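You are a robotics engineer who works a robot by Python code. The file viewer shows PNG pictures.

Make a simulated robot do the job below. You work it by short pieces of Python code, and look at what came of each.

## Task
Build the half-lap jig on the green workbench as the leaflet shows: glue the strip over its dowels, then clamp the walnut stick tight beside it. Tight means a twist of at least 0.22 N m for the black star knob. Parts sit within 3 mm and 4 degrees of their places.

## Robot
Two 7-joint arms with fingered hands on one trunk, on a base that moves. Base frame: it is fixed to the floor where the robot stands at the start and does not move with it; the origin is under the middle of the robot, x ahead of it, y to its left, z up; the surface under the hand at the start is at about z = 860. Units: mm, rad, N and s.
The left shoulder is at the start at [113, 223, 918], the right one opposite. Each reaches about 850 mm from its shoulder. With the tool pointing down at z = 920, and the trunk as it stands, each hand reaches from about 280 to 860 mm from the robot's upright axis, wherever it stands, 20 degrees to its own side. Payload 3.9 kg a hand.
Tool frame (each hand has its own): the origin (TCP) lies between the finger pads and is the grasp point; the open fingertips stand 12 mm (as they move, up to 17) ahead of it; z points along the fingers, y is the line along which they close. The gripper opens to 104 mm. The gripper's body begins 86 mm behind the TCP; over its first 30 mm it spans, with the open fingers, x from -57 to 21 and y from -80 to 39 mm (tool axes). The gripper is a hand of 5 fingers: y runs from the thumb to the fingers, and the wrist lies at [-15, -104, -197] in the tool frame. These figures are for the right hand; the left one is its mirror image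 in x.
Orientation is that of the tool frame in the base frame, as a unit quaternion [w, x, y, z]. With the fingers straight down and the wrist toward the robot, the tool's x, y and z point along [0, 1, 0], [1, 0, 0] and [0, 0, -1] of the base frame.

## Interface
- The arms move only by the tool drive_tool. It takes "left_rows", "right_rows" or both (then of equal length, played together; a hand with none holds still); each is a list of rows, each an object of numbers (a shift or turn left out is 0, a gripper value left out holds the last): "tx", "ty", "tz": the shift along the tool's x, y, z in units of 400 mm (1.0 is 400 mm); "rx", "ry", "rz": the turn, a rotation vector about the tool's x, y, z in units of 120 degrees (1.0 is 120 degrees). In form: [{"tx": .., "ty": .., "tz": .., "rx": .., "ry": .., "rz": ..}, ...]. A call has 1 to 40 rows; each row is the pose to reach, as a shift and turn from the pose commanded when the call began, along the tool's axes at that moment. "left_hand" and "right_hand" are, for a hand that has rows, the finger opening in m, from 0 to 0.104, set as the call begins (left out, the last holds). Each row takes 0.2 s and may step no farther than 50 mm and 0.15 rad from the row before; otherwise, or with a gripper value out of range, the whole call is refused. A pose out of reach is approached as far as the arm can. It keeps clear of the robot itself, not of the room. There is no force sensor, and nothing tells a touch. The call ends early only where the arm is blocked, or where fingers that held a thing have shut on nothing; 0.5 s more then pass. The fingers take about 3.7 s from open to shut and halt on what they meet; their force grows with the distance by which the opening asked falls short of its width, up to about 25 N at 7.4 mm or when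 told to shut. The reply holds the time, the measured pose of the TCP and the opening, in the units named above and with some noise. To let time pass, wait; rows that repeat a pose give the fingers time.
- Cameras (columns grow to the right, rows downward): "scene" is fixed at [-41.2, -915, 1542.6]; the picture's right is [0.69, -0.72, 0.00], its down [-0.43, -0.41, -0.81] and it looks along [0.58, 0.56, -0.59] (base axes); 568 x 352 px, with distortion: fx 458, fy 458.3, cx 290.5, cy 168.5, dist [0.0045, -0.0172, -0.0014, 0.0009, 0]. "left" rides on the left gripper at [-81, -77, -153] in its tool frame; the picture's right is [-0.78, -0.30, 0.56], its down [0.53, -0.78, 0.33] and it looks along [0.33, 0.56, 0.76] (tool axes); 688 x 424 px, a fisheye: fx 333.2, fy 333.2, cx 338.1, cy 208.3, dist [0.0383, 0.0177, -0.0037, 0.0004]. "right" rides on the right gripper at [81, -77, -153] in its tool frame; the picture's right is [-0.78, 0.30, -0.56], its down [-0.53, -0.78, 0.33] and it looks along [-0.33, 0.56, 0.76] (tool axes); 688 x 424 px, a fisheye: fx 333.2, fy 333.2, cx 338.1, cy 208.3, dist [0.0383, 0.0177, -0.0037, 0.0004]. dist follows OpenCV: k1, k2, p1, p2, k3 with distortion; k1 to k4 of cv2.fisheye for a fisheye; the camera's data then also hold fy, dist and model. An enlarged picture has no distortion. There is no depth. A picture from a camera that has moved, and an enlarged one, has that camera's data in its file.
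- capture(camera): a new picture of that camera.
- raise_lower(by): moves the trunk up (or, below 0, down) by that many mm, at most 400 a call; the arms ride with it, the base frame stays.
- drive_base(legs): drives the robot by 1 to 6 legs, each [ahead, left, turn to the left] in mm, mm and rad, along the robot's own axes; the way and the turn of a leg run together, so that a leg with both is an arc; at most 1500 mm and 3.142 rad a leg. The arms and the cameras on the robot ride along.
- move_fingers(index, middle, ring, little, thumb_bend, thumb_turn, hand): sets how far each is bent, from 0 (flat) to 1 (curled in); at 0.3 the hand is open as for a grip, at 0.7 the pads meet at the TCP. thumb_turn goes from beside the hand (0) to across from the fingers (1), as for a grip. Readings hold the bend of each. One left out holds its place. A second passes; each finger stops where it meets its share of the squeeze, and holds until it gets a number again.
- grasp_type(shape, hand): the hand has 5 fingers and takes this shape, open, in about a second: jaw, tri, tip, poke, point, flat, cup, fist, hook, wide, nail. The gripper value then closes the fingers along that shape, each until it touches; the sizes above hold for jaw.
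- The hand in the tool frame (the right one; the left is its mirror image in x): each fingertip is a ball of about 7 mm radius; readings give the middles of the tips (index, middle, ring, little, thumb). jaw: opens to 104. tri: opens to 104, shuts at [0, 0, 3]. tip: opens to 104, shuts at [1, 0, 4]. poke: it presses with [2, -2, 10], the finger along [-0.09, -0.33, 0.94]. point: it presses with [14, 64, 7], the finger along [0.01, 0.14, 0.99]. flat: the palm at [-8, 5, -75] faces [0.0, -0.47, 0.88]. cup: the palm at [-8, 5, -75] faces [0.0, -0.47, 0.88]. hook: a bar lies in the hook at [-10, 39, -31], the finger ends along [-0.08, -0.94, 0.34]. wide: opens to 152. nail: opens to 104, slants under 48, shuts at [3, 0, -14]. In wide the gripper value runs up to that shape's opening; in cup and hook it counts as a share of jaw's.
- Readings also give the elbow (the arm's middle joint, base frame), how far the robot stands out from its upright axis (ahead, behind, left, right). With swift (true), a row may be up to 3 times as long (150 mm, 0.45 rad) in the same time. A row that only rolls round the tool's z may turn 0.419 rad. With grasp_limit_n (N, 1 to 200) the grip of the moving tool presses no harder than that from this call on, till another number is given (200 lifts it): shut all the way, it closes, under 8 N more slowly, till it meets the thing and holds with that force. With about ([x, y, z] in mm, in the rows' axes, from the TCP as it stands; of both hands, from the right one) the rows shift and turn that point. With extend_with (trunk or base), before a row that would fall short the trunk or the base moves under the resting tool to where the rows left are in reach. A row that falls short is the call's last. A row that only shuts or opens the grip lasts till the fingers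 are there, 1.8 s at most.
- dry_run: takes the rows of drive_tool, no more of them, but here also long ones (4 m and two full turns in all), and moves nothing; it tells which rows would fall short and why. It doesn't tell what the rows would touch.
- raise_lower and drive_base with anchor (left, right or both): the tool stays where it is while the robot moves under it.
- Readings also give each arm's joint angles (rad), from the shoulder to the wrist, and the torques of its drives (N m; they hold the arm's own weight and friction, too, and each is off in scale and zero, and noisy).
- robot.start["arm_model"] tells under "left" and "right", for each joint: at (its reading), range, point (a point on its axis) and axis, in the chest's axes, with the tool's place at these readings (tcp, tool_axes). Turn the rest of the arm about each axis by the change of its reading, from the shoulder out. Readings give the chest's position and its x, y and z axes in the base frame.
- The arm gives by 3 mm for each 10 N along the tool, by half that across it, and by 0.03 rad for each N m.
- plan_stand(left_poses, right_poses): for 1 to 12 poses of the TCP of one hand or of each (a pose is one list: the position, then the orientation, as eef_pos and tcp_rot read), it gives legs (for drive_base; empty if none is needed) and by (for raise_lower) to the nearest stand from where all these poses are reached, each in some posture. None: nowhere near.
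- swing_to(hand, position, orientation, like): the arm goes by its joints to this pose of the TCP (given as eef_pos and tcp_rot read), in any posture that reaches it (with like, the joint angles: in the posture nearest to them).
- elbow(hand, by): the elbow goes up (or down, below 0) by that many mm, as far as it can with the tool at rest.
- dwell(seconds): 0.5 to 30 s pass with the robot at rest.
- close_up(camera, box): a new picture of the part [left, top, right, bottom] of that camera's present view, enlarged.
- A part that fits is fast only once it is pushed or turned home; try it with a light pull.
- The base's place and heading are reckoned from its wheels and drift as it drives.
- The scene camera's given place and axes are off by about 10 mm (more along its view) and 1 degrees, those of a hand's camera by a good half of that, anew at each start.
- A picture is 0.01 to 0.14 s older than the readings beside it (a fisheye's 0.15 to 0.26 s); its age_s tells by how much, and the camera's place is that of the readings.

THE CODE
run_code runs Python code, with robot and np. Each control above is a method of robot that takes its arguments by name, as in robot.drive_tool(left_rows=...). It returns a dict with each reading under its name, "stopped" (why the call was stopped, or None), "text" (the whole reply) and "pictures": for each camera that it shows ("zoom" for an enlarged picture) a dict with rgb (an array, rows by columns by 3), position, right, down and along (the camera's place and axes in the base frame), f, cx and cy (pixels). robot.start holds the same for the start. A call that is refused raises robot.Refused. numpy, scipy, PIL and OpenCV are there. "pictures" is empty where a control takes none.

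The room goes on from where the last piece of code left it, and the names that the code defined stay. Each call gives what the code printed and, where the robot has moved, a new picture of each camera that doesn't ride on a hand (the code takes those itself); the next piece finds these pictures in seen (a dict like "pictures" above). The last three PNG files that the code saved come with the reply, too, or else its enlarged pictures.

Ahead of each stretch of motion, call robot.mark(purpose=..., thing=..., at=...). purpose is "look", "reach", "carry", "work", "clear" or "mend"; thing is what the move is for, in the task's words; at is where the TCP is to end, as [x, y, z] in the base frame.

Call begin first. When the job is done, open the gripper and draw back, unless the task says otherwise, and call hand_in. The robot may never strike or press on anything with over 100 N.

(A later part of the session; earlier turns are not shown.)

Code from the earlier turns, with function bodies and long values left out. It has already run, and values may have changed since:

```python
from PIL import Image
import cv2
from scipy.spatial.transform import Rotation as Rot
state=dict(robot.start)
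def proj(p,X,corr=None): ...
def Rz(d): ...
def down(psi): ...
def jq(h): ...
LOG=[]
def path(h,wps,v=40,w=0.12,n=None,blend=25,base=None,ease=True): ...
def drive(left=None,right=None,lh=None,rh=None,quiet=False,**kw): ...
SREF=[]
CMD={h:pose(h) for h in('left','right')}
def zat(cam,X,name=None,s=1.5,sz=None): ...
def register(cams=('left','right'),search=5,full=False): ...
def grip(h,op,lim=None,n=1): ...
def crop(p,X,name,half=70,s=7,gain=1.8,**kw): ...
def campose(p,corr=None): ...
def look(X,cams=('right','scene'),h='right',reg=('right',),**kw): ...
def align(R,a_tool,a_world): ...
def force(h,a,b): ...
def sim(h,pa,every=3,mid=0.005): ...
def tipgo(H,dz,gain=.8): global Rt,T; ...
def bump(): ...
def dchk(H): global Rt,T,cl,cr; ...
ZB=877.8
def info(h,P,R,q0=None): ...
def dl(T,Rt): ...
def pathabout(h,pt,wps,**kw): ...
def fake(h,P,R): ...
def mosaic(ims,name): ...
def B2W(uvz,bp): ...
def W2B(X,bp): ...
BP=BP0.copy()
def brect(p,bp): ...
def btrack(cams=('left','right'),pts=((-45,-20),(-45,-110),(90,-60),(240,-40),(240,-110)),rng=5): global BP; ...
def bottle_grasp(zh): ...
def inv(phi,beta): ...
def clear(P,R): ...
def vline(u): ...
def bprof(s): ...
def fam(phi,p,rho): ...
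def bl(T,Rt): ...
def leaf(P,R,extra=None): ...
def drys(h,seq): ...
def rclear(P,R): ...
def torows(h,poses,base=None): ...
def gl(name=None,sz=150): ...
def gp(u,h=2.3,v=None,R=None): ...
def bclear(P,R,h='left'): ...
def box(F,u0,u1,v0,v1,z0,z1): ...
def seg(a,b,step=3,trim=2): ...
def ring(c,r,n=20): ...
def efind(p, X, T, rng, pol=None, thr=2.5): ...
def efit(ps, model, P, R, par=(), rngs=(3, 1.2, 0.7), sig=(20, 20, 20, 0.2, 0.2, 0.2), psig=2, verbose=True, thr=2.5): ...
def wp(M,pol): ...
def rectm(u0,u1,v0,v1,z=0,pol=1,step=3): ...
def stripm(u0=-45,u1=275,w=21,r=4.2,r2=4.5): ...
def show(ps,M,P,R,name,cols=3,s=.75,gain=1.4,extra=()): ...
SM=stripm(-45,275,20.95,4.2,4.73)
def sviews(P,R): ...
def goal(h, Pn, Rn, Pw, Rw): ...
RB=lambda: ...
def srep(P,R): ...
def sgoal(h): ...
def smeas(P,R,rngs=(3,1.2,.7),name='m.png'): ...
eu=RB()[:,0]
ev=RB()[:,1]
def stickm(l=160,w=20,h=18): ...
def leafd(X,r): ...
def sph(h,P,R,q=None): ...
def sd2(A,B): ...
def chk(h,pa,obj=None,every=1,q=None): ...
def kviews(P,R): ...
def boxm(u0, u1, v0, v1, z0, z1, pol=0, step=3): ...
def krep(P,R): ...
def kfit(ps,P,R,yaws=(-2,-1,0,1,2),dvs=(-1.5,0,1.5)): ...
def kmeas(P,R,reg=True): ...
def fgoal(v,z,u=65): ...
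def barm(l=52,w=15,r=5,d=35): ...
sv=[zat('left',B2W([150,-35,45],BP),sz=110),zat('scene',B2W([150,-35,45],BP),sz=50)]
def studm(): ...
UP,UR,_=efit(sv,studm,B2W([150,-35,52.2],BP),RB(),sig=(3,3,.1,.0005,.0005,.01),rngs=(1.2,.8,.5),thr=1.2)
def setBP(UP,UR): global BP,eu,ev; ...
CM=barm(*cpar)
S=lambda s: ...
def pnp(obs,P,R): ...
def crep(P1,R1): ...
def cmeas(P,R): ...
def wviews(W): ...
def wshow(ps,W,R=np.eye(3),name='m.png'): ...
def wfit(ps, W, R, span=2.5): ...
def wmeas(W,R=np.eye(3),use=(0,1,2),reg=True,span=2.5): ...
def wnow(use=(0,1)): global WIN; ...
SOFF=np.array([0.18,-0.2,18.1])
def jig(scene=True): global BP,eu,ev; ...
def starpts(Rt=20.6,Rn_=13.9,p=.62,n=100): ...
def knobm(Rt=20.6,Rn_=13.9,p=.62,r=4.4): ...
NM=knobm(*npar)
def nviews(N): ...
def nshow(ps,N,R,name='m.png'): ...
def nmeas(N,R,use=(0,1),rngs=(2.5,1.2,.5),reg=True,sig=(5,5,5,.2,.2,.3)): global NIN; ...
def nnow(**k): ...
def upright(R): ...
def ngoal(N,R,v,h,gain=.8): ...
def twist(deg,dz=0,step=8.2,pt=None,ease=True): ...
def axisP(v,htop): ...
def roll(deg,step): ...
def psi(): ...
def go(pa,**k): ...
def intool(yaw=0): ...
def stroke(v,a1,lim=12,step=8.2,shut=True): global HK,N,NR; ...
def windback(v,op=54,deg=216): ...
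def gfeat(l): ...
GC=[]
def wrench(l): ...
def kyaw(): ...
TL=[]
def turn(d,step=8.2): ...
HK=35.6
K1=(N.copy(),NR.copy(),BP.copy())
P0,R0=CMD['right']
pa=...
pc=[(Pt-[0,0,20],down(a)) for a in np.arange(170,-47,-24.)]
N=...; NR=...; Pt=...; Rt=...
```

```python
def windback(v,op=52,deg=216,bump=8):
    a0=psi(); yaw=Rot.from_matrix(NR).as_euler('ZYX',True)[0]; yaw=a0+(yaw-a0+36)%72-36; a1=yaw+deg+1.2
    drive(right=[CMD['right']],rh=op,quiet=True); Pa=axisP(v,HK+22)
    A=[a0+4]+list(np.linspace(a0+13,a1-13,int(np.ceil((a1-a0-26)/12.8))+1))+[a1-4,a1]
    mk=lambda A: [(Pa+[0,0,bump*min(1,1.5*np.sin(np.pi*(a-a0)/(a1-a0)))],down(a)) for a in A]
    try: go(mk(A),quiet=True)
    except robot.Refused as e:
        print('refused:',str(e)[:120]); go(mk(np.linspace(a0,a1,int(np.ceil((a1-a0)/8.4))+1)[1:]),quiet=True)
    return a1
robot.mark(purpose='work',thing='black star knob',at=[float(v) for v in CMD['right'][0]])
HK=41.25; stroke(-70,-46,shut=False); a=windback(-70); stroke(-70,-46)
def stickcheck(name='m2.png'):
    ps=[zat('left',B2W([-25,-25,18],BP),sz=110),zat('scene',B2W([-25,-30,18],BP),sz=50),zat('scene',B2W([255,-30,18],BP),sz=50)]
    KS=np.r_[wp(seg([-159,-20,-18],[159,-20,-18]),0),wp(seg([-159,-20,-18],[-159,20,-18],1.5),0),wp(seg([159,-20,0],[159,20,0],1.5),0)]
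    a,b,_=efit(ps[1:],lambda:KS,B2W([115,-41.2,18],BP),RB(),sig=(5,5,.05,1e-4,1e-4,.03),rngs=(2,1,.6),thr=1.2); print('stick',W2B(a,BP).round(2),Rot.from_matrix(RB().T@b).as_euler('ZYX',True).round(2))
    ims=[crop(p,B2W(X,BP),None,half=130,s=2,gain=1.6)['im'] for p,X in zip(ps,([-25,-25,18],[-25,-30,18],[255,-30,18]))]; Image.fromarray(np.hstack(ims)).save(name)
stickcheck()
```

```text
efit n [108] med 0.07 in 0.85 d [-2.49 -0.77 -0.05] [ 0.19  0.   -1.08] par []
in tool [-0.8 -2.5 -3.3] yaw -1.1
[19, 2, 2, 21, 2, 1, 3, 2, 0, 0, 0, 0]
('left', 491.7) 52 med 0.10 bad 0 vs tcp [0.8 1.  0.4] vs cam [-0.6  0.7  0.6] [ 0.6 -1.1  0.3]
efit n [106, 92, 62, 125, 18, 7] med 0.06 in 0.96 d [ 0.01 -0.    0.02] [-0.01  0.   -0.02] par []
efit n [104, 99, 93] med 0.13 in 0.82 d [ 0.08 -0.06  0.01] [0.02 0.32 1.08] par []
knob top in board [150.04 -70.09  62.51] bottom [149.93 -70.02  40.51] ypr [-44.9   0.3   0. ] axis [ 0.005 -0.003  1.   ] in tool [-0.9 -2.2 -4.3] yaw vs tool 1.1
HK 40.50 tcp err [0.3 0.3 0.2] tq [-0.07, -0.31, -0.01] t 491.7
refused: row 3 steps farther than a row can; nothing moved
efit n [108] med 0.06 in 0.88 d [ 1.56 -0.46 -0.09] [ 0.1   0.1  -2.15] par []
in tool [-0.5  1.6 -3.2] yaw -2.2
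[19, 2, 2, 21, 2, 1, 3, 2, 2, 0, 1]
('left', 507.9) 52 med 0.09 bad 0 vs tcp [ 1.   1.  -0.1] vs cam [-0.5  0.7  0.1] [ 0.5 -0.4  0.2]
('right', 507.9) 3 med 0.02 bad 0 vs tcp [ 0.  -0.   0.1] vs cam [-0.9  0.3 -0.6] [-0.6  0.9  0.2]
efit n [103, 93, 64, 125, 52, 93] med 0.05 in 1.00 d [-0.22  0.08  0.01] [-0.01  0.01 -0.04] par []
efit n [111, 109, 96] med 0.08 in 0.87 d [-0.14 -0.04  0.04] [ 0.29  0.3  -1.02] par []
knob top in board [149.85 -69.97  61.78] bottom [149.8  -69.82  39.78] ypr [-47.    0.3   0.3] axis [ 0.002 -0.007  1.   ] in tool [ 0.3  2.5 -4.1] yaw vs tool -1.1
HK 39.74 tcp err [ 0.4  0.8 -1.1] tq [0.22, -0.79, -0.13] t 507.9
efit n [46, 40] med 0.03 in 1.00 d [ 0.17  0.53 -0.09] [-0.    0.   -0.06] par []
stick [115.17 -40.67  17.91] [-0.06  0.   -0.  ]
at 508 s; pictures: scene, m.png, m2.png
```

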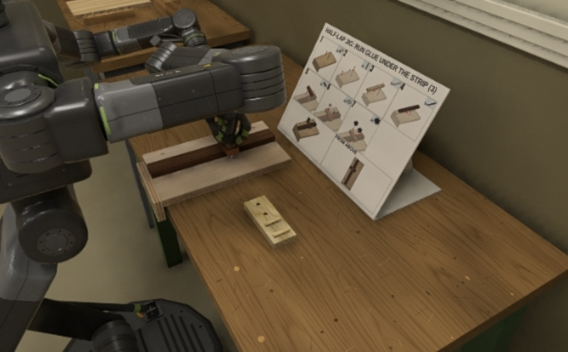

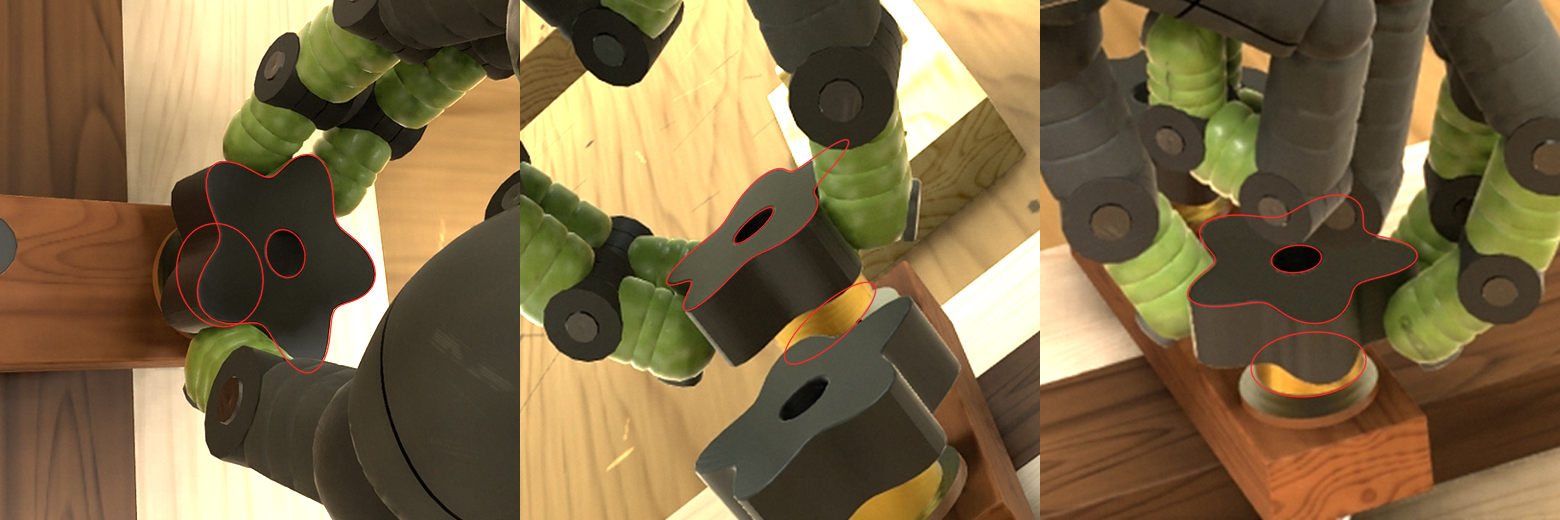

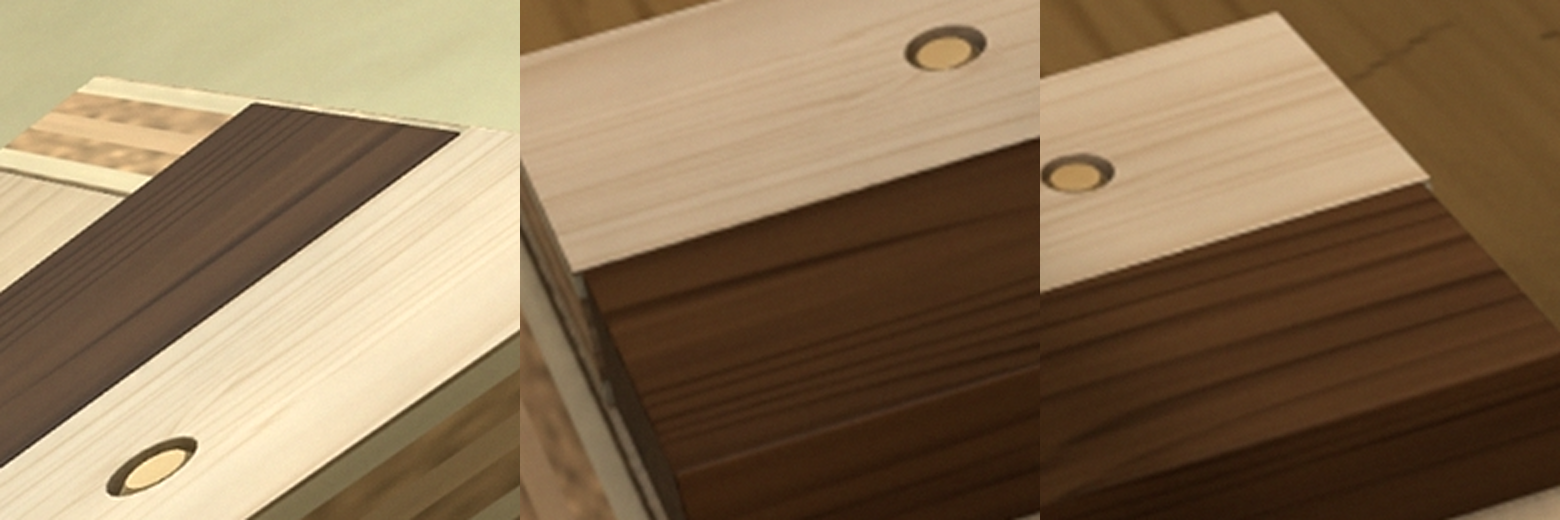

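```python
def windback(v,op=52,deg=216,bump=8):
    a0=psi(); yaw=Rot.from_matrix(NR).as_euler('ZYX',True)[0]; yaw=a0+(yaw-a0+36)%72-36; a1=yaw+deg+1.2
    drive(right=[CMD['right']],rh=op,quiet=True); Pa=axisP(v,HK+22)
    A=[(a0+4,.3),(a0+12,.7),(a0+20.3,1)]; n=int(np.ceil((a1-a0-40.6)/12.8))
    A+=[(a,1) for a in np.linspace(a0+20.3,a1-20.3,n+1)[1:]]+[(a1-12,.7),(a1-4,.3),(a1,0)]
    go([(Pa+[0,0,bump*z],down(a)) for a,z in A],quiet=True); return a1
for k in range(4):
    a=windback(-70); stroke(-70,-46); print('Mz %.2f'%wrench(LOG[-1])[0][5],'start',round(a))
    if abs(W2B(N,BP)[2]-22-HK)>.6: break
ps=[zat('left',B2W([150,0,55],BP),sz=110)]; a,b,_=efit(ps,lambda:NM,B2W([149.8,-.1,57.96],BP),Rz(34.5),sig=(3,3,.3,1e-3,1e-3,.1),rngs=(2,1,.5),thr=.8); print('knob 1',W2B(a,BP),Rot.from_matrix(b).as_euler('ZYX',True)[0]-np.degrees(BP[2]-K1[2][2]))
```

```text
efit n [105] med 0.06 in 0.86 d [ 0.74 -1.53 -0.36] [ 0.29  0.03 -2.13] par []
in tool [-1.5  0.7 -2.9] yaw -2.1
[20, 3, 2, 21, 2, 1, 4, 2, 0, 0, 0]
('left', 522.1) 55 med 0.09 bad 0 vs tcp [1.1 1.2 0.1] vs cam [-0.4  1.   0.3] [-0.4 -0.4  0.4]
efit n [104, 92, 64, 125, 10, 8] med 0.05 in 0.97 d [ 0.04 -0.04  0.02] [-0.01  0.01  0.  ] par []
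efit n [109, 101, 102] med 0.10 in 0.85 d [-0.23 -0.15  0.04] [-0.07  0.21 -2.11] par []
knob top in board [149.73 -70.03  61.03] bottom [149.65 -70.02  39.03] ypr [-48.1   0.2  -0.1] axis [ 0.004 -0.001  1.   ] in tool [-1.7  0.8 -3.6] yaw vs tool -2.0
HK 38.99 tcp err [ 0.8 -0.3 -0.6] tq [-0.38, 0.15, 0.09] t 522.1
Mz -0.07 start 170
efit n [111] med 0.07 in 0.81 d [-0.28 -1.54  1.05] [ 0.2   0.05 -1.62] par []
in tool [-1.5 -0.3 -4.4] yaw -1.6
[19, 2, 2, 21, 2, 1, 4, 2, 0, 0, 0]
('left', 536.5) 53 med 0.09 bad 0 vs tcp [ 1.1  1.1 -0.1] vs cam [-0.3  0.9  0.1] [-0.2 -0.3  0.4]
efit n [103, 93, 59, 125, 14, 6] med 0.05 in 0.98 d [-0.08  0.44  0.04] [-0.01  0.02  0.25] par []
efit n [76, 107, 89] med 0.10 in 0.78 d [-0.08 -0.1   0.1 ] [ 0.22  0.06 -1.44] par []
knob top in board [149.88 -70.06  60.35] bottom [149.9  -69.97  38.35] ypr [-47.4   0.1   0.2] axis [-0.001 -0.004  1.   ] in tool [-1.7 -1.8 -4.2] yaw vs tool -1.4
HK 38.24 tcp err [ 1.5 -0.3 -1.1] tq [-1.12, -0.6, 0.13] t 536.5
Mz -0.07 start 169
efit n [107] med 0.07 in 0.84 d [ 0.06 -1.33  0.01] [ 0.29  0.03 -2.17] par []
in tool [-1.3  0.1 -3.3] yaw -2.2
[19, 3, 2, 21, 2, 1, 4, 2, 0, 0, 0]
('left', 550.8) 54 med 0.09 bad 0 vs tcp [0.6 1.  0.1] vs cam [-1.   0.8  0.3] [ 0.8 -0.5  0.3]
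efit n [104, 92, 62, 126, 2, 8] med 0.05 in 0.97 d [ 0.08 -0.12 -0.05] [-0.01 -0.01 -0.06] par []
efit n [103, 102, 93] med 0.10 in 0.85 d [0.11 0.01 0.03] [-0.05  0.35 -2.64] par []
knob top in board [150.11 -70.04  59.52] bottom [149.98 -70.    37.52] ypr [-48.6   0.3  -0.1] axis [ 0.006 -0.002  1.   ] in tool [-1.7 -0.5 -3.2] yaw vs tool -2.6
HK 37.50 tcp err [ 0.9 -0.6 -0.2] tq [-0.05, -0.63, -0.02] t 550.8
Mz -0.09 start 170
efit n [106] med 0.08 in 0.78 d [ 0.01 -1.89  0.78] [ 0.22  0.05 -3.14] par []
in tool [-1.9  0.  -4.1] yaw -3.1
[19, 2, 2, 21, 2, 1, 3, 2, 0, 0, 0]
('left', 565.1) 52 med 0.10 bad 0 vs tcp [ 0.9  0.8 -0.1] vs cam [-0.7  0.5  0.2] [ 0.7 -0.5  0.3]
efit n [105, 93, 59, 126, 0, 17] med 0.06 in 0.96 d [-0.33  0.43 -0.02] [-0.    0.01  0.1 ] par []
efit n [97, 102, 88] med 0.16 in 0.72 d [ 0.11  0.55 -0.02] [ 0.17 -0.12 -2.17] par []
knob top in board [150.35 -69.55  58.73] bottom [150.42 -69.52  36.73] ypr [-48.2  -0.1   0.2] axis [-0.003 -0.002  1.   ] in tool [-1.7 -1.  -4.4] yaw vs tool -1.8
HK 36.75 tcp err [ 1.2 -0.5 -1.4] tq [-0.73, 0.1, 0.14] t 565.1
Mz -0.10 start 169
efit n [115] med 0.05 in 0.94 d [0.85 0.73 0.23] [-0.02  0.04  0.63] par []
knob 1 [149.709   1.014  58.191] 34.82378852054545
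at 565 s; pictures: scene, m.png
```

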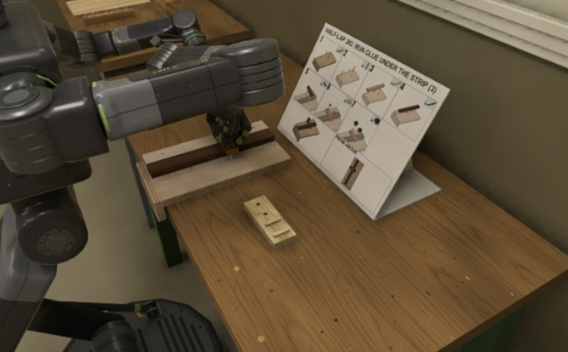

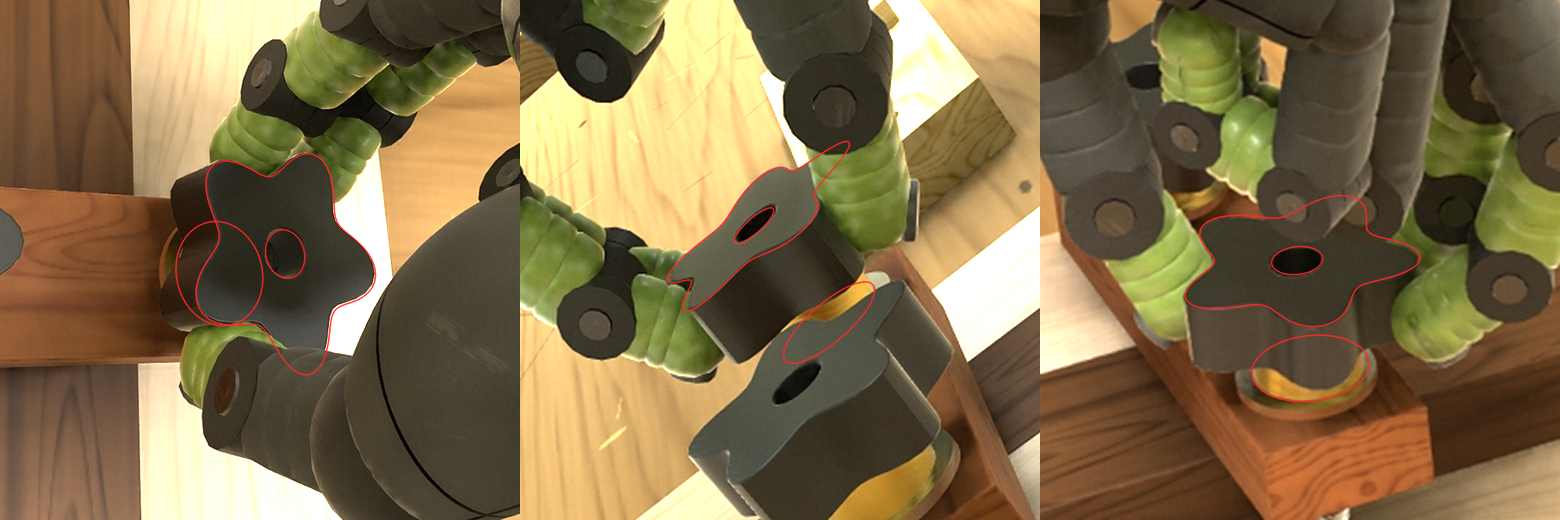

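```python
a=windback(-70); drive(right=[CMD['right']],rh=0,grasp_limit_n=25,quiet=True); PIV=np.r_[np.clip(intool(),-2.5,2.5)[:2],0]; print(a,wrench(LOG[-1])[0].round(2))
m=turn(-165)
if m>-.25 and TL[-1][2]<6: m=turn(-47-psi())
register(); jig(); N,NR=nmeas(B2W([150,-70,58.1],BP),Rz(psi()+TL[-1][2]),use=(0,1,2),reg=False)
```

```text
efit n [103] med 0.06 in 0.77 d [ 0.67 -0.54 -0.6 ] [ 0.15  0.11 -2.04] par []
in tool [-0.5  0.7 -2.7] yaw -2.0
169.0263815207125 [ 0.52  1.01  1.04  0.01 -0.   -0.08]
psi 4 knob 13.2 lag 9.1 in tool [-2.1  2.  -3.1] F [ 3.4 -2.   0.9] Mz -0.26 t7 0.13
[9, 1, 2, 16, 2, 1, 1, 2, 4, 1, 7, 1]
('left', 578.4) 34 med 0.07 bad 0 vs tcp [ 0.4  1.7 -0.5] vs cam [ 0.2  0.5 -0.8] [0.8 0.2 0.9]
('right', 578.4) 13 med 0.23 bad 0 vs tcp [ 0.2  0.4 -0.5] vs cam [-1.2 -0.5  1.3] [ 0.5  0.6 -1.3]
efit n [96, 92, 61, 103, 109, 74] med 0.09 in 0.76 d [-1.    1.3  -0.46] [-0.   -0.26 -0.44] par []
efit n [47, 94, 101] med 0.12 in 0.83 d [ 0.5  -1.15  0.22] [ 0.06  0.18 -4.04] par []
knob top in board [151.05 -70.69  58.32] bottom [150.98 -70.7   36.32] ypr [9.1 0.2 0.1] axis [0.003 0.001 1.   ] in tool [-1.9  2.2 -4. ] yaw vs tool 4.7
at 596 s; pictures: scene, m.png
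```

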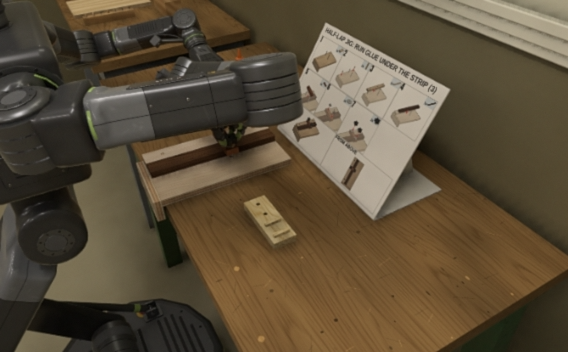

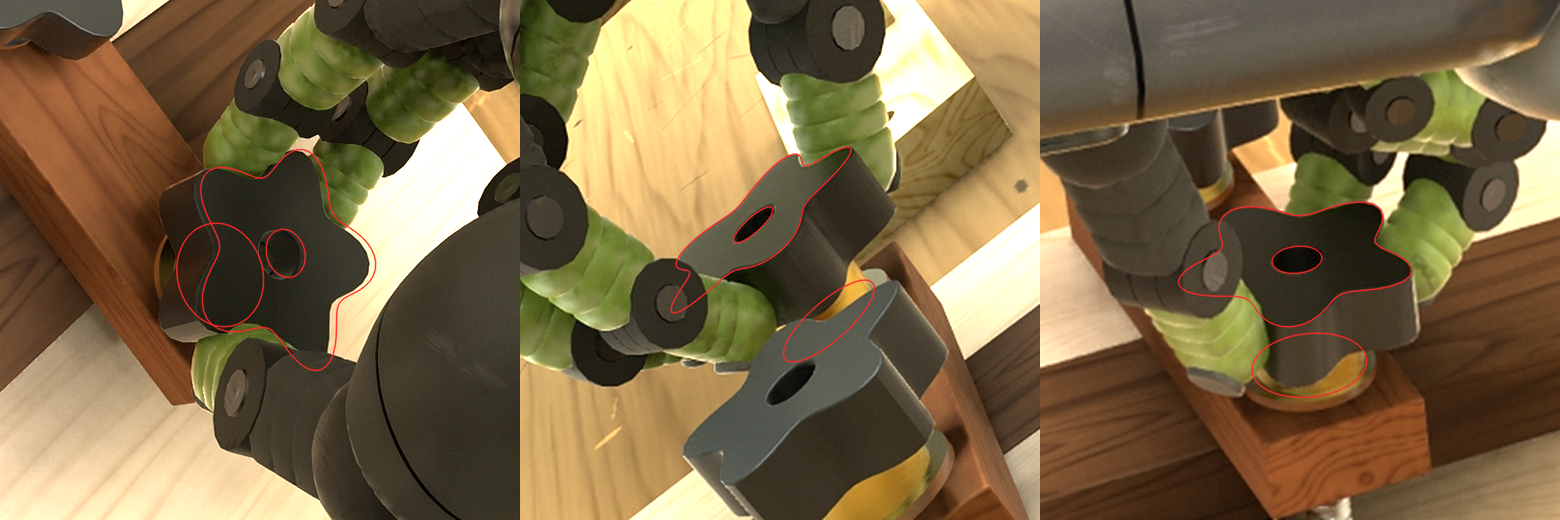

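```python
m=turn(-20,step=6.8)
while m>-.42 and TL[-1][2]<18 and psi()>-36: m=turn(-12,step=6.1)
print(state['right_fingertips'],jq('right'),state['time_s'])
for l in LOG[-5:]:
    f,J=gfeat(l); d=np.array(l['right_joint torques'])-[f[j]@GC[j] for j in range(7)]; w,s=wrench(l); print(d.round(2),'res',(d-J.T@w).round(2),w.round(2),round(s,2))
```

```text
psi -16 knob -4.9 lag 11.1 in tool [-2.4  1.4 -3.4] F [ 3.1 -2.8  1.6] Mz -0.32 t7 0.23
psi -28 knob -20.1 lag 7.9 in tool [-1.   1.1 -3.2] F [ 5.7 -1.6  0.6] Mz -0.51 t7 0.48
[[11.2, 17.8, 3.0], [-10.2, 18.6, 2.9], [-24.7, -4.1, -65.7], [-36.9, -5.8, -70.8], [-3.2, -19.6, 1.5]] [ 1.641  0.227 -1.854  2.091  0.906 -1.62   2.094] 603.5
[-0.88 -0.02  0.05  0.06 -0.07  0.06 -0.02] res [-0.36  0.06  0.36 -0.02 -0.01 -0.01  0.  ] [-0.2   0.14 -1.27  0.    0.    0.01] 0.06
[ 0.32 -0.13  0.72 -0.    0.18  0.22  0.03] res [-0.11  0.16  0.15  0.08 -0.    0.   -0.  ] [ 0.52  1.01  1.04  0.01 -0.   -0.08] 0.06
[ 1.5   1.37  0.44 -2.16 -0.53 -0.71  0.16] res [ 0.16 -0.08  0.1  -0.26  0.03  0.01 -0.01] [ 3.38 -2.03  0.92 -0.    0.02 -0.26] 0.06
[ 2.04  2.19  0.12 -1.87 -0.56 -0.84  0.26] res [ 0.47  0.39 -0.14 -0.07  0.02  0.04 -0.  ] [ 3.05 -2.8   1.61  0.02  0.01 -0.32] 0.06
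[ 1.45  1.69  0.78 -2.74 -1.01 -0.7   0.51] res [-0.33 -0.09  0.28 -0.2   0.01 -0.01 -0.01] [ 5.68 -1.57  0.6  -0.01  0.01 -0.51] 0.06
at 605 s; pictures: scene, 3626_zoom.png, 3630_zoom.png
```

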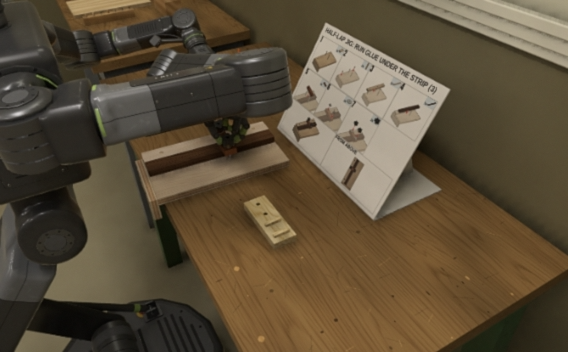

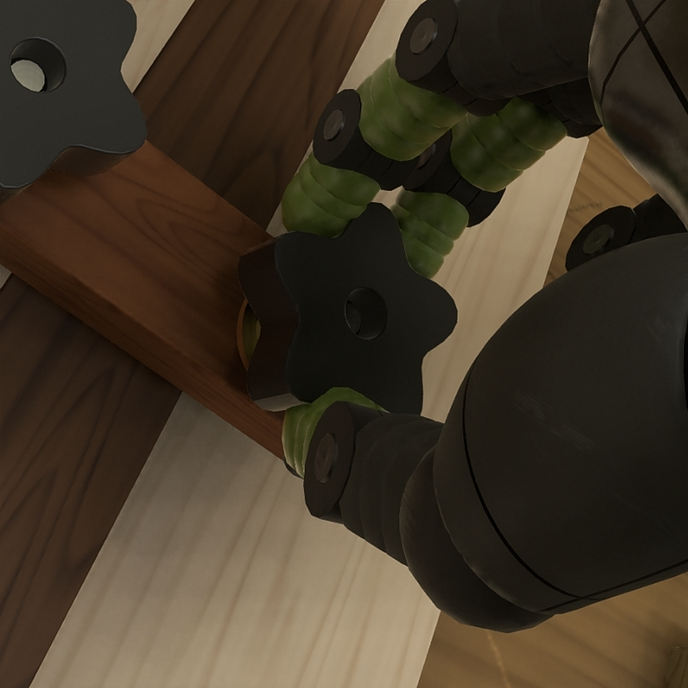

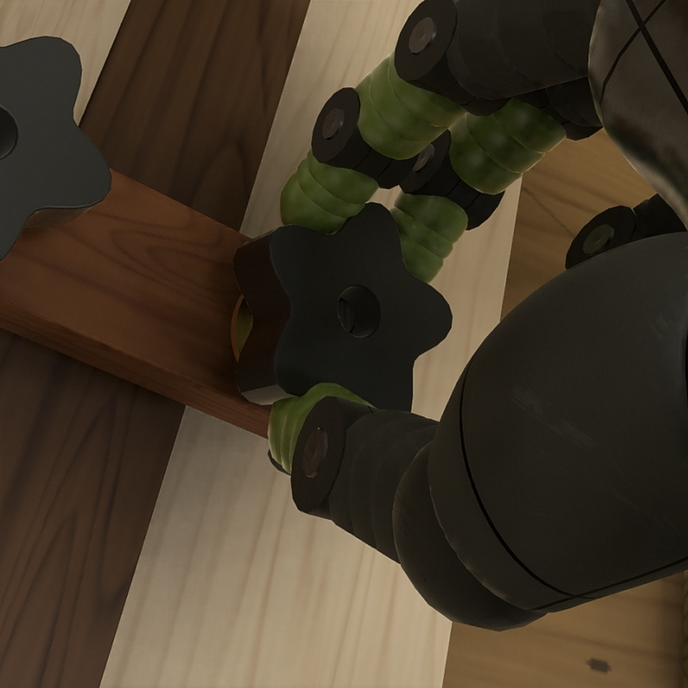

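```python
P0,R0=CMD['right']; robot.mark(purpose='clear',thing='black star knob',at=[float(v) for v in P0+[0,0,60]])
grip('right',54); print(wrench(LOG[-1])[0].round(2))
register()
def jig2():
    global BP,eu,ev
    sp=[zat('left',B2W([u,0,18],BP),sz=130) for u in(-10,90,200)]+[zat('scene',B2W([u,-20,18],BP),sz=70) for u in(0,240)]; best=None; c=B2W([150,-70,18.1],BP)
    for y in np.arange(-6,1.1,.5):
        for du in(-3,-1.5,0,1.5,3):
            for dv in(-3,-1.5,0,1.5,3):
                R=Rz(y)@RB(); P=c+Rz(y)@(B2W(SOFF,BP)-c)+eu*du+ev*dv; M=SM[::2]; n=sum(efind(p,P+M[:,:3]@R.T,M[:,3:6]@R.T,1.2,M[:,6])[2].sum() for p in sp)
                if best is None or n>best[0]: best=(n,P,R)
    a,b,_=efit(sp,lambda:SM,best[1],best[2],sig=(5,5,.2,.0005,.0005,.02),rngs=(2,1,.6)); y=np.arctan2(b[1,0],b[0,0]); print('board turned',np.degrees(y-BP[2]))
    BP=np.r_[(a-Rz(np.degrees(y))@SOFF)[:2],y]; eu,ev=RB()[:,0],RB()[:,1]; print(BP[:2],np.degrees(y))
jig2(); N,NR=nmeas(B2W([150,-70,58.0],BP),Rz(-20),use=(0,1,2),reg=False); print(state['time_s'])
```

```text
right at [ 540.1 -170.7  932.7] err [-0.   0.2 -0.2] rot [ 0.003 -0.001 -0.   ] open 54.5 q [ 1.641  0.223 -1.854  2.084  0.909 -1.627  2.103] t 607.4
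[[9.6, 34.4, 3.8], [-9.1, 33.4, 3.8], [-25.3, -6.3, -56.9], [-35.7, -7.8, -63.4], [0.6, -34.2, 2.9]]
[-0.21  0.07 -0.12  0.   -0.   -0.  ]
[17, 2, 2, 18, 2, 1, 3, 2, 0, 0]
('left', 607.4) 47 med 0.09 bad 0 vs tcp [0.5 2.  0.3] vs cam [ 0.2 -1.1  0.3] [-0.   0.5  0.4]
efit n [107, 90, 60, 125, 51] med 0.05 in 0.99 d [-0.75  0.13  0.03] [-0.01  0.02  0.02] par []
board turned -1.9791136768221906
[425.369 -48.184] -22.117121225218035
efit n [113, 115, 112] med 0.11 in 0.81 d [0.17 0.01 0.13] [0.06 0.19 0.36] par []
knob top in board [150.17 -69.98  58.13] bottom [150.09 -69.96  36.13] ypr [-19.6   0.2   0.1] axis [ 0.003 -0.001  1.   ] in tool [-0.5 -2.6 -3.6] yaw vs tool 8.3
607.4
at 607 s; pictures: scene, m.png
```

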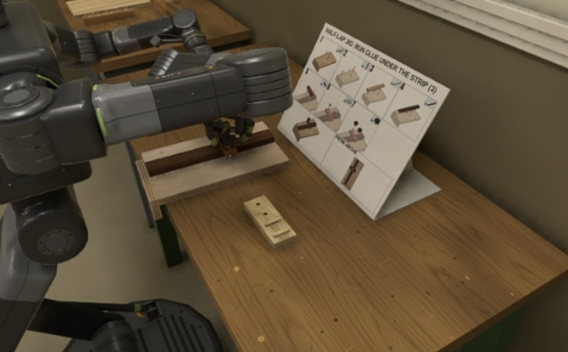

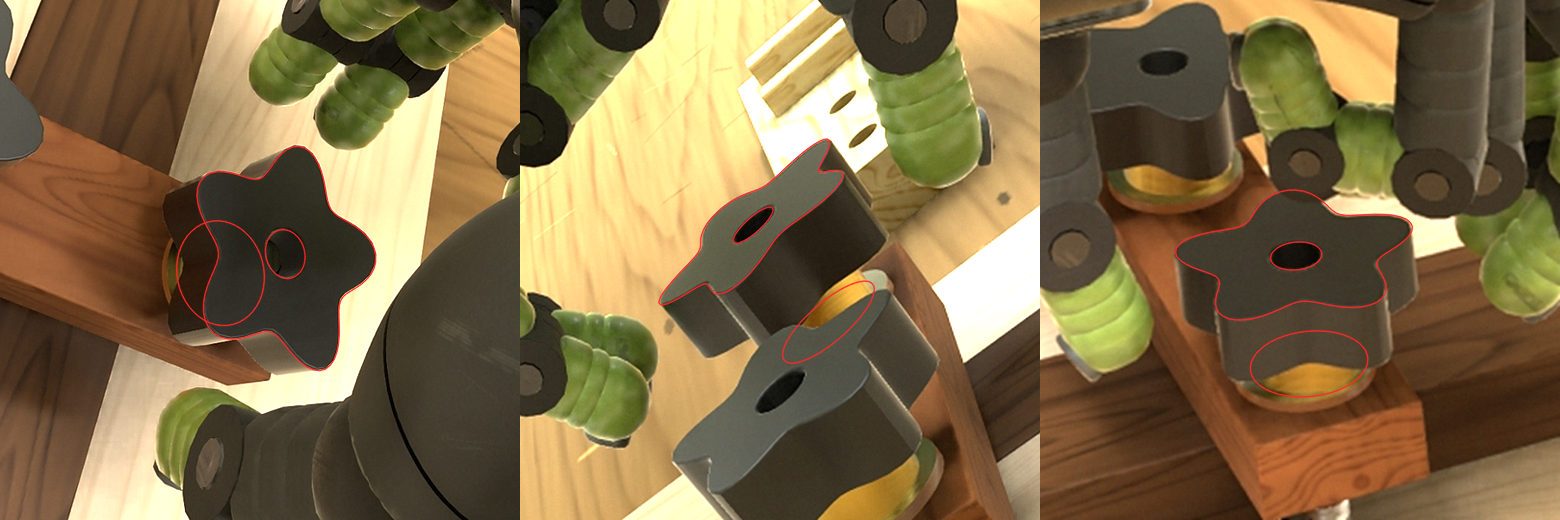

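```python
def both():
    out=[]
    for v,y in((0,34.5+np.degrees(BP[2]-K1[2][2])),(-70,Rot.from_matrix(NR).as_euler('ZYX',True)[0])):
        X=B2W([150,v,58],BP); ps=[zat('left',X,sz=110),zat('scene',X,sz=60),zat('left',X+[5,5,0],sz=115),zat('scene',X+[3,3,0],sz=70)]
        a,b,_=efit(ps,lambda:NM,X,Rz(y),sig=(3,3,3,1e-4,1e-4,.1),rngs=(1.5,.7,.4),thr=.8,verbose=False); H=NM[100:]; c,_,_=efit(ps,lambda:H,a,b,sig=(3,3,3,1e-4,1e-4,1e-4),rngs=(.5,.4),thr=.8,verbose=False)
        print(v,W2B(a,BP).round(3),'bore only',W2B(c,BP).round(3),'yaw on board %.1f'%Rot.from_matrix(RB().T@b).as_euler('ZYX',True)[0])
both()
for v in(35,-35):
    M=wp(ring([0,0,0],2.85),0); a,_,_=efit(sv,lambda:M,UP+UR@[0,v,0],UR,sig=(3,3,3,1e-4,1e-4,1e-4),rngs=(.6,.4),thr=1.2,verbose=False); print('stud top',a[2]-ZB)
BE=np.r_[rectm(-62,275,-147,21,pol=1)]
B00=np.array([420.7,-58.4,np.radians(-17.47)]); best=None
for du in np.arange(-6,6.1,1.5):
    for dv in np.arange(-6,6.1,1.5):
        for y in(-1.5,-1,-.5,0,.5,1):
            P=B2W([du,dv,0],B00); R=Rz(-17.47+y); M=BE[::3]; n=sum(efind(p,P+M[:,:3]@R.T,M[:,3:6]@R.T,1.2,M[:,6])[2].sum() for p in SREF if np.linalg.norm(proj(p,B2W([110,-60,0],B00))-[284,176])<650)
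            if best is None or n>best[0]: best=(n,P,R)
a,b,_=efit(SREF,lambda:BE,best[1],best[2],sig=(5,5,.01,1e-4,1e-4,.02),rngs=(2,1,.6)); print(a,Rot.from_matrix(b).as_euler('ZYX',True))
now=[zat('scene',B2W([u,v,0],BP),sz=95) for u,v in((0,-60),(200,-100))]; a2_,b2_,_=efit(now,lambda:BE,B2W([0,0,0],BP),RB(),sig=(5,5,.01,1e-4,1e-4,.02),rngs=(2,1,.6)); print(a2_,Rot.from_matrix(b2_).as_euler('ZYX',True))
BP0=np.r_[a[:2],np.arctan2(b[1,0],b[0,0])]; print('now in first frame',[W2B(B2W(x,BP),BP0).round(1) for x in([-45,21,0],[-45,-147,0],[115,-63,0],[150,-70,0],[275,21,0])])
cnt=[efind(p,a+BE[:,:3]@b.T,BE[:,3:6]@b.T,.7,BE[:,6])[2].sum() for p in SREF]; show([SREF[i] for i in np.argsort(cnt)[::-1][:4]],BE,a,b,'m.png',cols=2,s=1.3)
```

```text
0 [149.899   0.014  57.829] bore only [149.891   0.221  57.894] yaw on board 54.9
-70 [149.855 -70.074  58.14 ] bore only [149.949 -69.858  58.206] yaw on board 1.8
stud top 52.1782230270087
stud top 52.20243479479393
efit n [0, 0, 0, 0, 0, 3, 104, 14, 0, 0, 125, 86, 31, 0, 0, 8, 0, 0, 0, 0, 0, 0, 0, 0, 0, 0, 0, 0, 0, 0] med 0.05 in 0.80 d [-0.57 -1.06  0.01] [-0.   -0.02  0.51] par []
[422.602 -55.382 877.809] [-17.962  -0.021  -0.004]
efit n [107, 100] med 0.05 in 0.90 d [-0.44  0.46  0.  ] [-0.   -0.01  0.02] par []
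[425.137 -47.591 877.804] [-22.094  -0.007  -0.004]
now in first frame [array([-42.9,  31.9,   0. ]), array([ -55.1, -135.7,    0. ]), array([110.5, -63.5,   0. ]), array([144.9, -73. ,   0. ]), array([276.2,   8.7,   0. ])]
at 607 s; pictures: m.png
```

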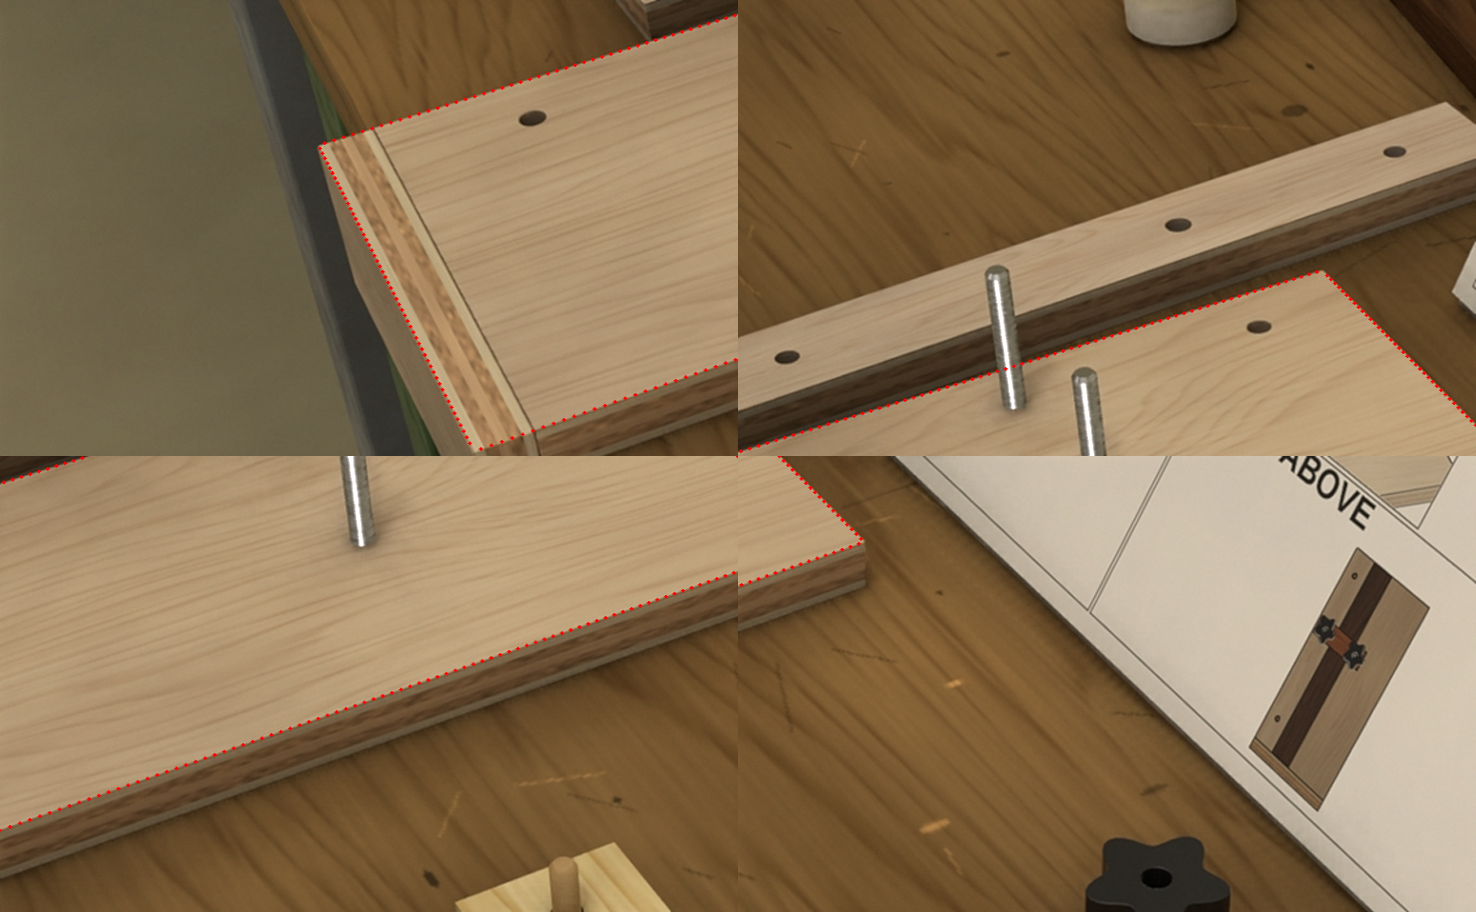

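```python
def give(l):
    q=l['right_tcp_rot']; R=Rot.from_quat([*q[1:],q[0]]).as_matrix(); Rc=l['cmd']['right'][1]; return Rot.from_matrix(Rc.T@R).as_rotvec(),Rc.T@(np.array(l['right_eef_pos'])-l['cmd']['right'][0])
for l in LOG:
    if 431<l['time_s']<464 or l['time_s']>550:
        a,d=give(l); w=wrench(l)[0]; Rc=l['cmd']['right'][1]
        print(l['time_s'],'psi',round((np.degrees(np.arctan2(Rc[1,1],Rc[0,1]))+100)%360-100),'open',l['right_opening'],'rot mrad',(a*1000).round(1),'pos',d.round(1),'F tool',(Rc.T@w[:3]).round(1),'Mz %.2f'%w[5],'thumb',l['right_fingertips'][4])
```

```text
432.7 psi -46 open 53.4 rot mrad [0.  0.  1.7] pos [-0.6 -0.   1.6] F tool [-0.2  0.1 -0.3] Mz 0.00 thumb [0.6, -34.8, 2.4]
436.9 psi 167 open 53.4 rot mrad [-1.9 -4.1  1.1] pos [ 0.5 -0.6 -0. ] F tool [ 0.4 -0.4 -0.3] Mz -0.03 thumb [0.6, -34.8, 2.4]
439.0 psi 167 open 26.1 rot mrad [-0.3 -2.8  1.1] pos [ 1.  -0.9  0.1] F tool [-0.3  0.9 -0.2] Mz 0.05 thumb [0.1, -20.5, 2.1]
442.4 psi 67 open 22.7 rot mrad [-3.1  4.7  1.1] pos [ 0.1 -1.1  0.2] F tool [0.7 0.9 0.1] Mz -0.09 thumb [-0.7, -18.7, 2.2]
443.5 psi 43 open 22.7 rot mrad [-5.3 -2.1 -4.1] pos [-0.2 -1.1 -0.5] F tool [-1.1 -0.4 -1.2] Mz 0.01 thumb [-0.7, -18.7, 2.2]
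444.7 psi 19 open 22.7 rot mrad [-0.5  2.8  0.5] pos [-0.5  0.6  0.4] F tool [-0.4  0.4 -0.1] Mz 0.03 thumb [0.2, -20.2, 2.6]
445.8 psi -5 open 23.1 rot mrad [-1.2  4.3  1.7] pos [-1.4  1.6  1. ] F tool [ 2.  -1.2 -0.1] Mz -0.17 thumb [-0.9, -18.9, 2.1]
446.7 psi -29 open 23.1 rot mrad [-2.   3.4 -1.6] pos [-0.6  0.7  0.7] F tool [ 1.  -2.9  0.2] Mz -0.14 thumb [-2.2, -19.3, 2.4]
448.1 psi -47 open 23.3 rot mrad [-4.5  0.4 -3.2] pos [-0.2  0.1  0.7] F tool [ 0.1 -0.4 -4. ] Mz -0.12 thumb [-2.1, -18.6, 2.5]
450.2 psi -47 open 54.4 rot mrad [-2.6  1.1  1.2] pos [-0.3  0.7 -0.7] F tool [ 0.1 -0.2 -0.6] Mz -0.04 thumb [-0.1, -35.5, 3.2]
453.5 psi 102 open 54.4 rot mrad [-7.4 -6.8 -1.6] pos [-0.9  0.3 -0.8] F tool [0.1 0.5 0.2] Mz -0.04 thumb [-0.1, -35.5, 3.2]
455.4 psi 102 open 27.1 rot mrad [-1.8 -2.2  0.4] pos [-0.6  0.2 -0.4] F tool [ 0.1 -1.1 -0.3] Mz -0.03 thumb [1.1, -20.2, 3.0]
456.4 psi 82 open 23.3 rot mrad [-3.5  6.3 -6.2] pos [1.  0.4 1. ] F tool [-2.1  2.9  0.5] Mz -0.22 thumb [-3.8, -19.2, 1.2]
457.3 psi 68 open 23.3 rot mrad [-7.5  3.5 -4.2] pos [1.3 0.5 1.1] F tool [-1.9  1.5 -1.2] Mz -0.23 thumb [-4.3, -18.3, 2.0]
458.4 psi 54 open 23.0 rot mrad [ -7.6   2.5 -13.1] pos [2.7 2.  0.4] F tool [-3.5  0.4 -1.6] Mz -0.30 thumb [-4.3, -18.3, 2.0]
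459.2 psi 40 open 23.1 rot mrad [ -4.6   4.4 -10.4] pos [ 1.9 -0.9  0.1] F tool [-4.9 -0.6 -1.6] Mz -0.47 thumb [-4.3, -18.3, 2.0]
460.2 psi 32 open 23.8 rot mrad [ -5.3   2.9 -18.1] pos [ 1.6 -0.3  0.9] F tool [-4.3  0.9 -1.8] Mz -0.52 thumb [-5.4, -19.0, 1.6]
461.1 psi 26 open 23.5 rot mrad [ -6.8   4.3 -20.2] pos [ 1.5 -0.6  0.7] F tool [-2.3  3.9 -0.8] Mz -0.66 thumb [-5.4, -19.0, 1.6]
462.0 psi 18 open 22.9 rot mrad [ -6.9   7.5 -18.1] pos [ 1.4 -0.2  0.5] F tool [-2.   3.  -1.5] Mz -0.70 thumb [-5.4, -19.0, 1.6]
463.7 psi 18 open 56.6 rot mrad [-3.7  5.1  4.7] pos [-0.2  0.3 -0.1] F tool [-0.1 -0.9 -1.3] Mz 0.04 thumb [0.5, -37.9, 2.8]
550.8 psi -46 open 23.9 rot mrad [-0.7  1.9 -0.9] pos [-0.4  0.8 -0.1] F tool [-1.1 -1.5 -0.5] Mz -0.09 thumb [-0.4, -21.4, 3.0]
552.5 psi -46 open 52.2 rot mrad [ 0.   0.  -0.9] pos [-0.7  0.1  0.9] F tool [-0.1  0.  -0.2] Mz 0.01 thumb [-0.5, -33.3, 3.1]
557.0 psi 169 open 52.2 rot mrad [-3.1 -2.5 -2.7] pos [1.3 0.4 0.1] F tool [0.2 0.4 0.9] Mz -0.09 thumb [-0.5, -33.3, 3.1]
559.0 psi 169 open 28.6 rot mrad [-1.8 -4.1  0.1] pos [1.3 0.6 0.5] F tool [-0.3 -0.2 -0.9] Mz -0.00 thumb [0.5, -21.3, 3.1]
565.1 psi -46 open 25.2 rot mrad [-7.1  1.5  5.4] pos [0.4 1.3 0.7] F tool [ 3.4 -1.5 -0.5] Mz -0.10 thumb [0.5, -21.3, 3.1]
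566.9 psi -46 open 52.1 rot mrad [1.9 0.7 3.6] pos [-0.5  2.3  1. ] F tool [-0.1 -0.3 -0.5] Mz -0.12 thumb [-0.4, -34.0, 2.2]
571.3 psi 169 open 52.1 rot mrad [ 1.  -4.4  5.4] pos [ 0.2 -0.6 -1.6] F tool [-0.1  0.2  1.3] Mz 0.01 thumb [-0.4, -34.0, 2.2]
573.2 psi 169 open 27.2 rot mrad [-0.3 -2.8  1.1] pos [-1.1 -2.1 -0.6] F tool [-1.1 -0.3 -1. ] Mz -0.08 thumb [-0.7, -19.8, 2.6]
578.4 psi 4 open 22.5 rot mrad [-4.5  6.9 -7.5] pos [ 1.2 -1.5  0.3] F tool [-2.3  3.2 -0.9] Mz -0.26 thumb [-5.7, -17.8, 2.3]
601.0 psi -16 open 22.6 rot mrad [-1.6 -1.2 -7.8] pos [ 0.4 -2.4  0.7] F tool [-1.9  3.7 -1.6] Mz -0.32 thumb [-8.6, -17.2, 1.0]
603.5 psi -28 open 22.5 rot mrad [  3.4   2.1 -15.8] pos [ 0.6 -1.5  0.2] F tool [ 1.3  5.7 -0.6] Mz -0.51 thumb [-3.2, -19.6, 1.5]
607.4 psi -28 open 54.5 rot mrad [0.7 2.7 0.4] pos [ 0.1 -0.1  0.2] F tool [-0.  -0.2  0.1] Mz -0.00 thumb [0.6, -34.2, 2.9]
at 607 s; pictures: none, as the robot has not moved
```

```python
Rw=RB()@Rz(90); X=B2W([150,-35,34],BP); ps=[zat('left',X,sz=110),zat('scene',X,sz=70),zat('right',B2W([150,-25,34],BP),sz=170),zat('right',B2W([150,-80,34],BP),sz=130)]
P1,R1,_=efit(ps[:2],lambda:CM[:-40],X,Rw,thr=1.0,rngs=(1.5,.8,.4)); crep(P1,R1)
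ims=[]
for v in(0,-70):
    X=B2W([150,v,36.2],BP); pp=[zat('left',X,sz=110),zat('scene',X,sz=60)]
    a,b,_=efit(pp,lambda:wp(ring([0,0,0],12,80),0),X,np.eye(3),sig=(1,1,1,1e-4,1e-4,1e-4),rngs=(.8,.5,.4),thr=1); print('washer',W2B(a,BP).round(2))
    for p in pp:
        half=int(20*p['f']/np.linalg.norm(X-campose(p)[0])); ims.append(cv2.resize(crop(p,X,None,half=half,s=330/half,gain=1.7)['im'],(660,660)))
Image.fromarray(np.vstack([np.hstack(ims[:2]),np.hstack(ims[2:])])).save('m.png'); show(ps[:3],CM[:-40],P1,R1,'m2.png')
```

```text
efit n [70, 81] med 0.10 in 0.92 d [-0.21  0.66  0.33] [0.42 0.08 0.15] par []
ypr [0.15 0.08 0.42] [array([149.13,  -0.23,  18.28]), array([149.31, -70.23,  18.38])]
efit n [50, 48] med 0.05 in 1.00 d [-0.55  0.33 -0.07] [-0.  0. -0.] par []
washer [149.37   0.1   36.13]
efit n [25, 34] med 0.09 in 1.00 d [-0.47  0.6   0.13] [-0.  0. -0.] par []
washer [149.34 -69.62  36.33]
at 607 s; pictures: m.png, m2.png
```

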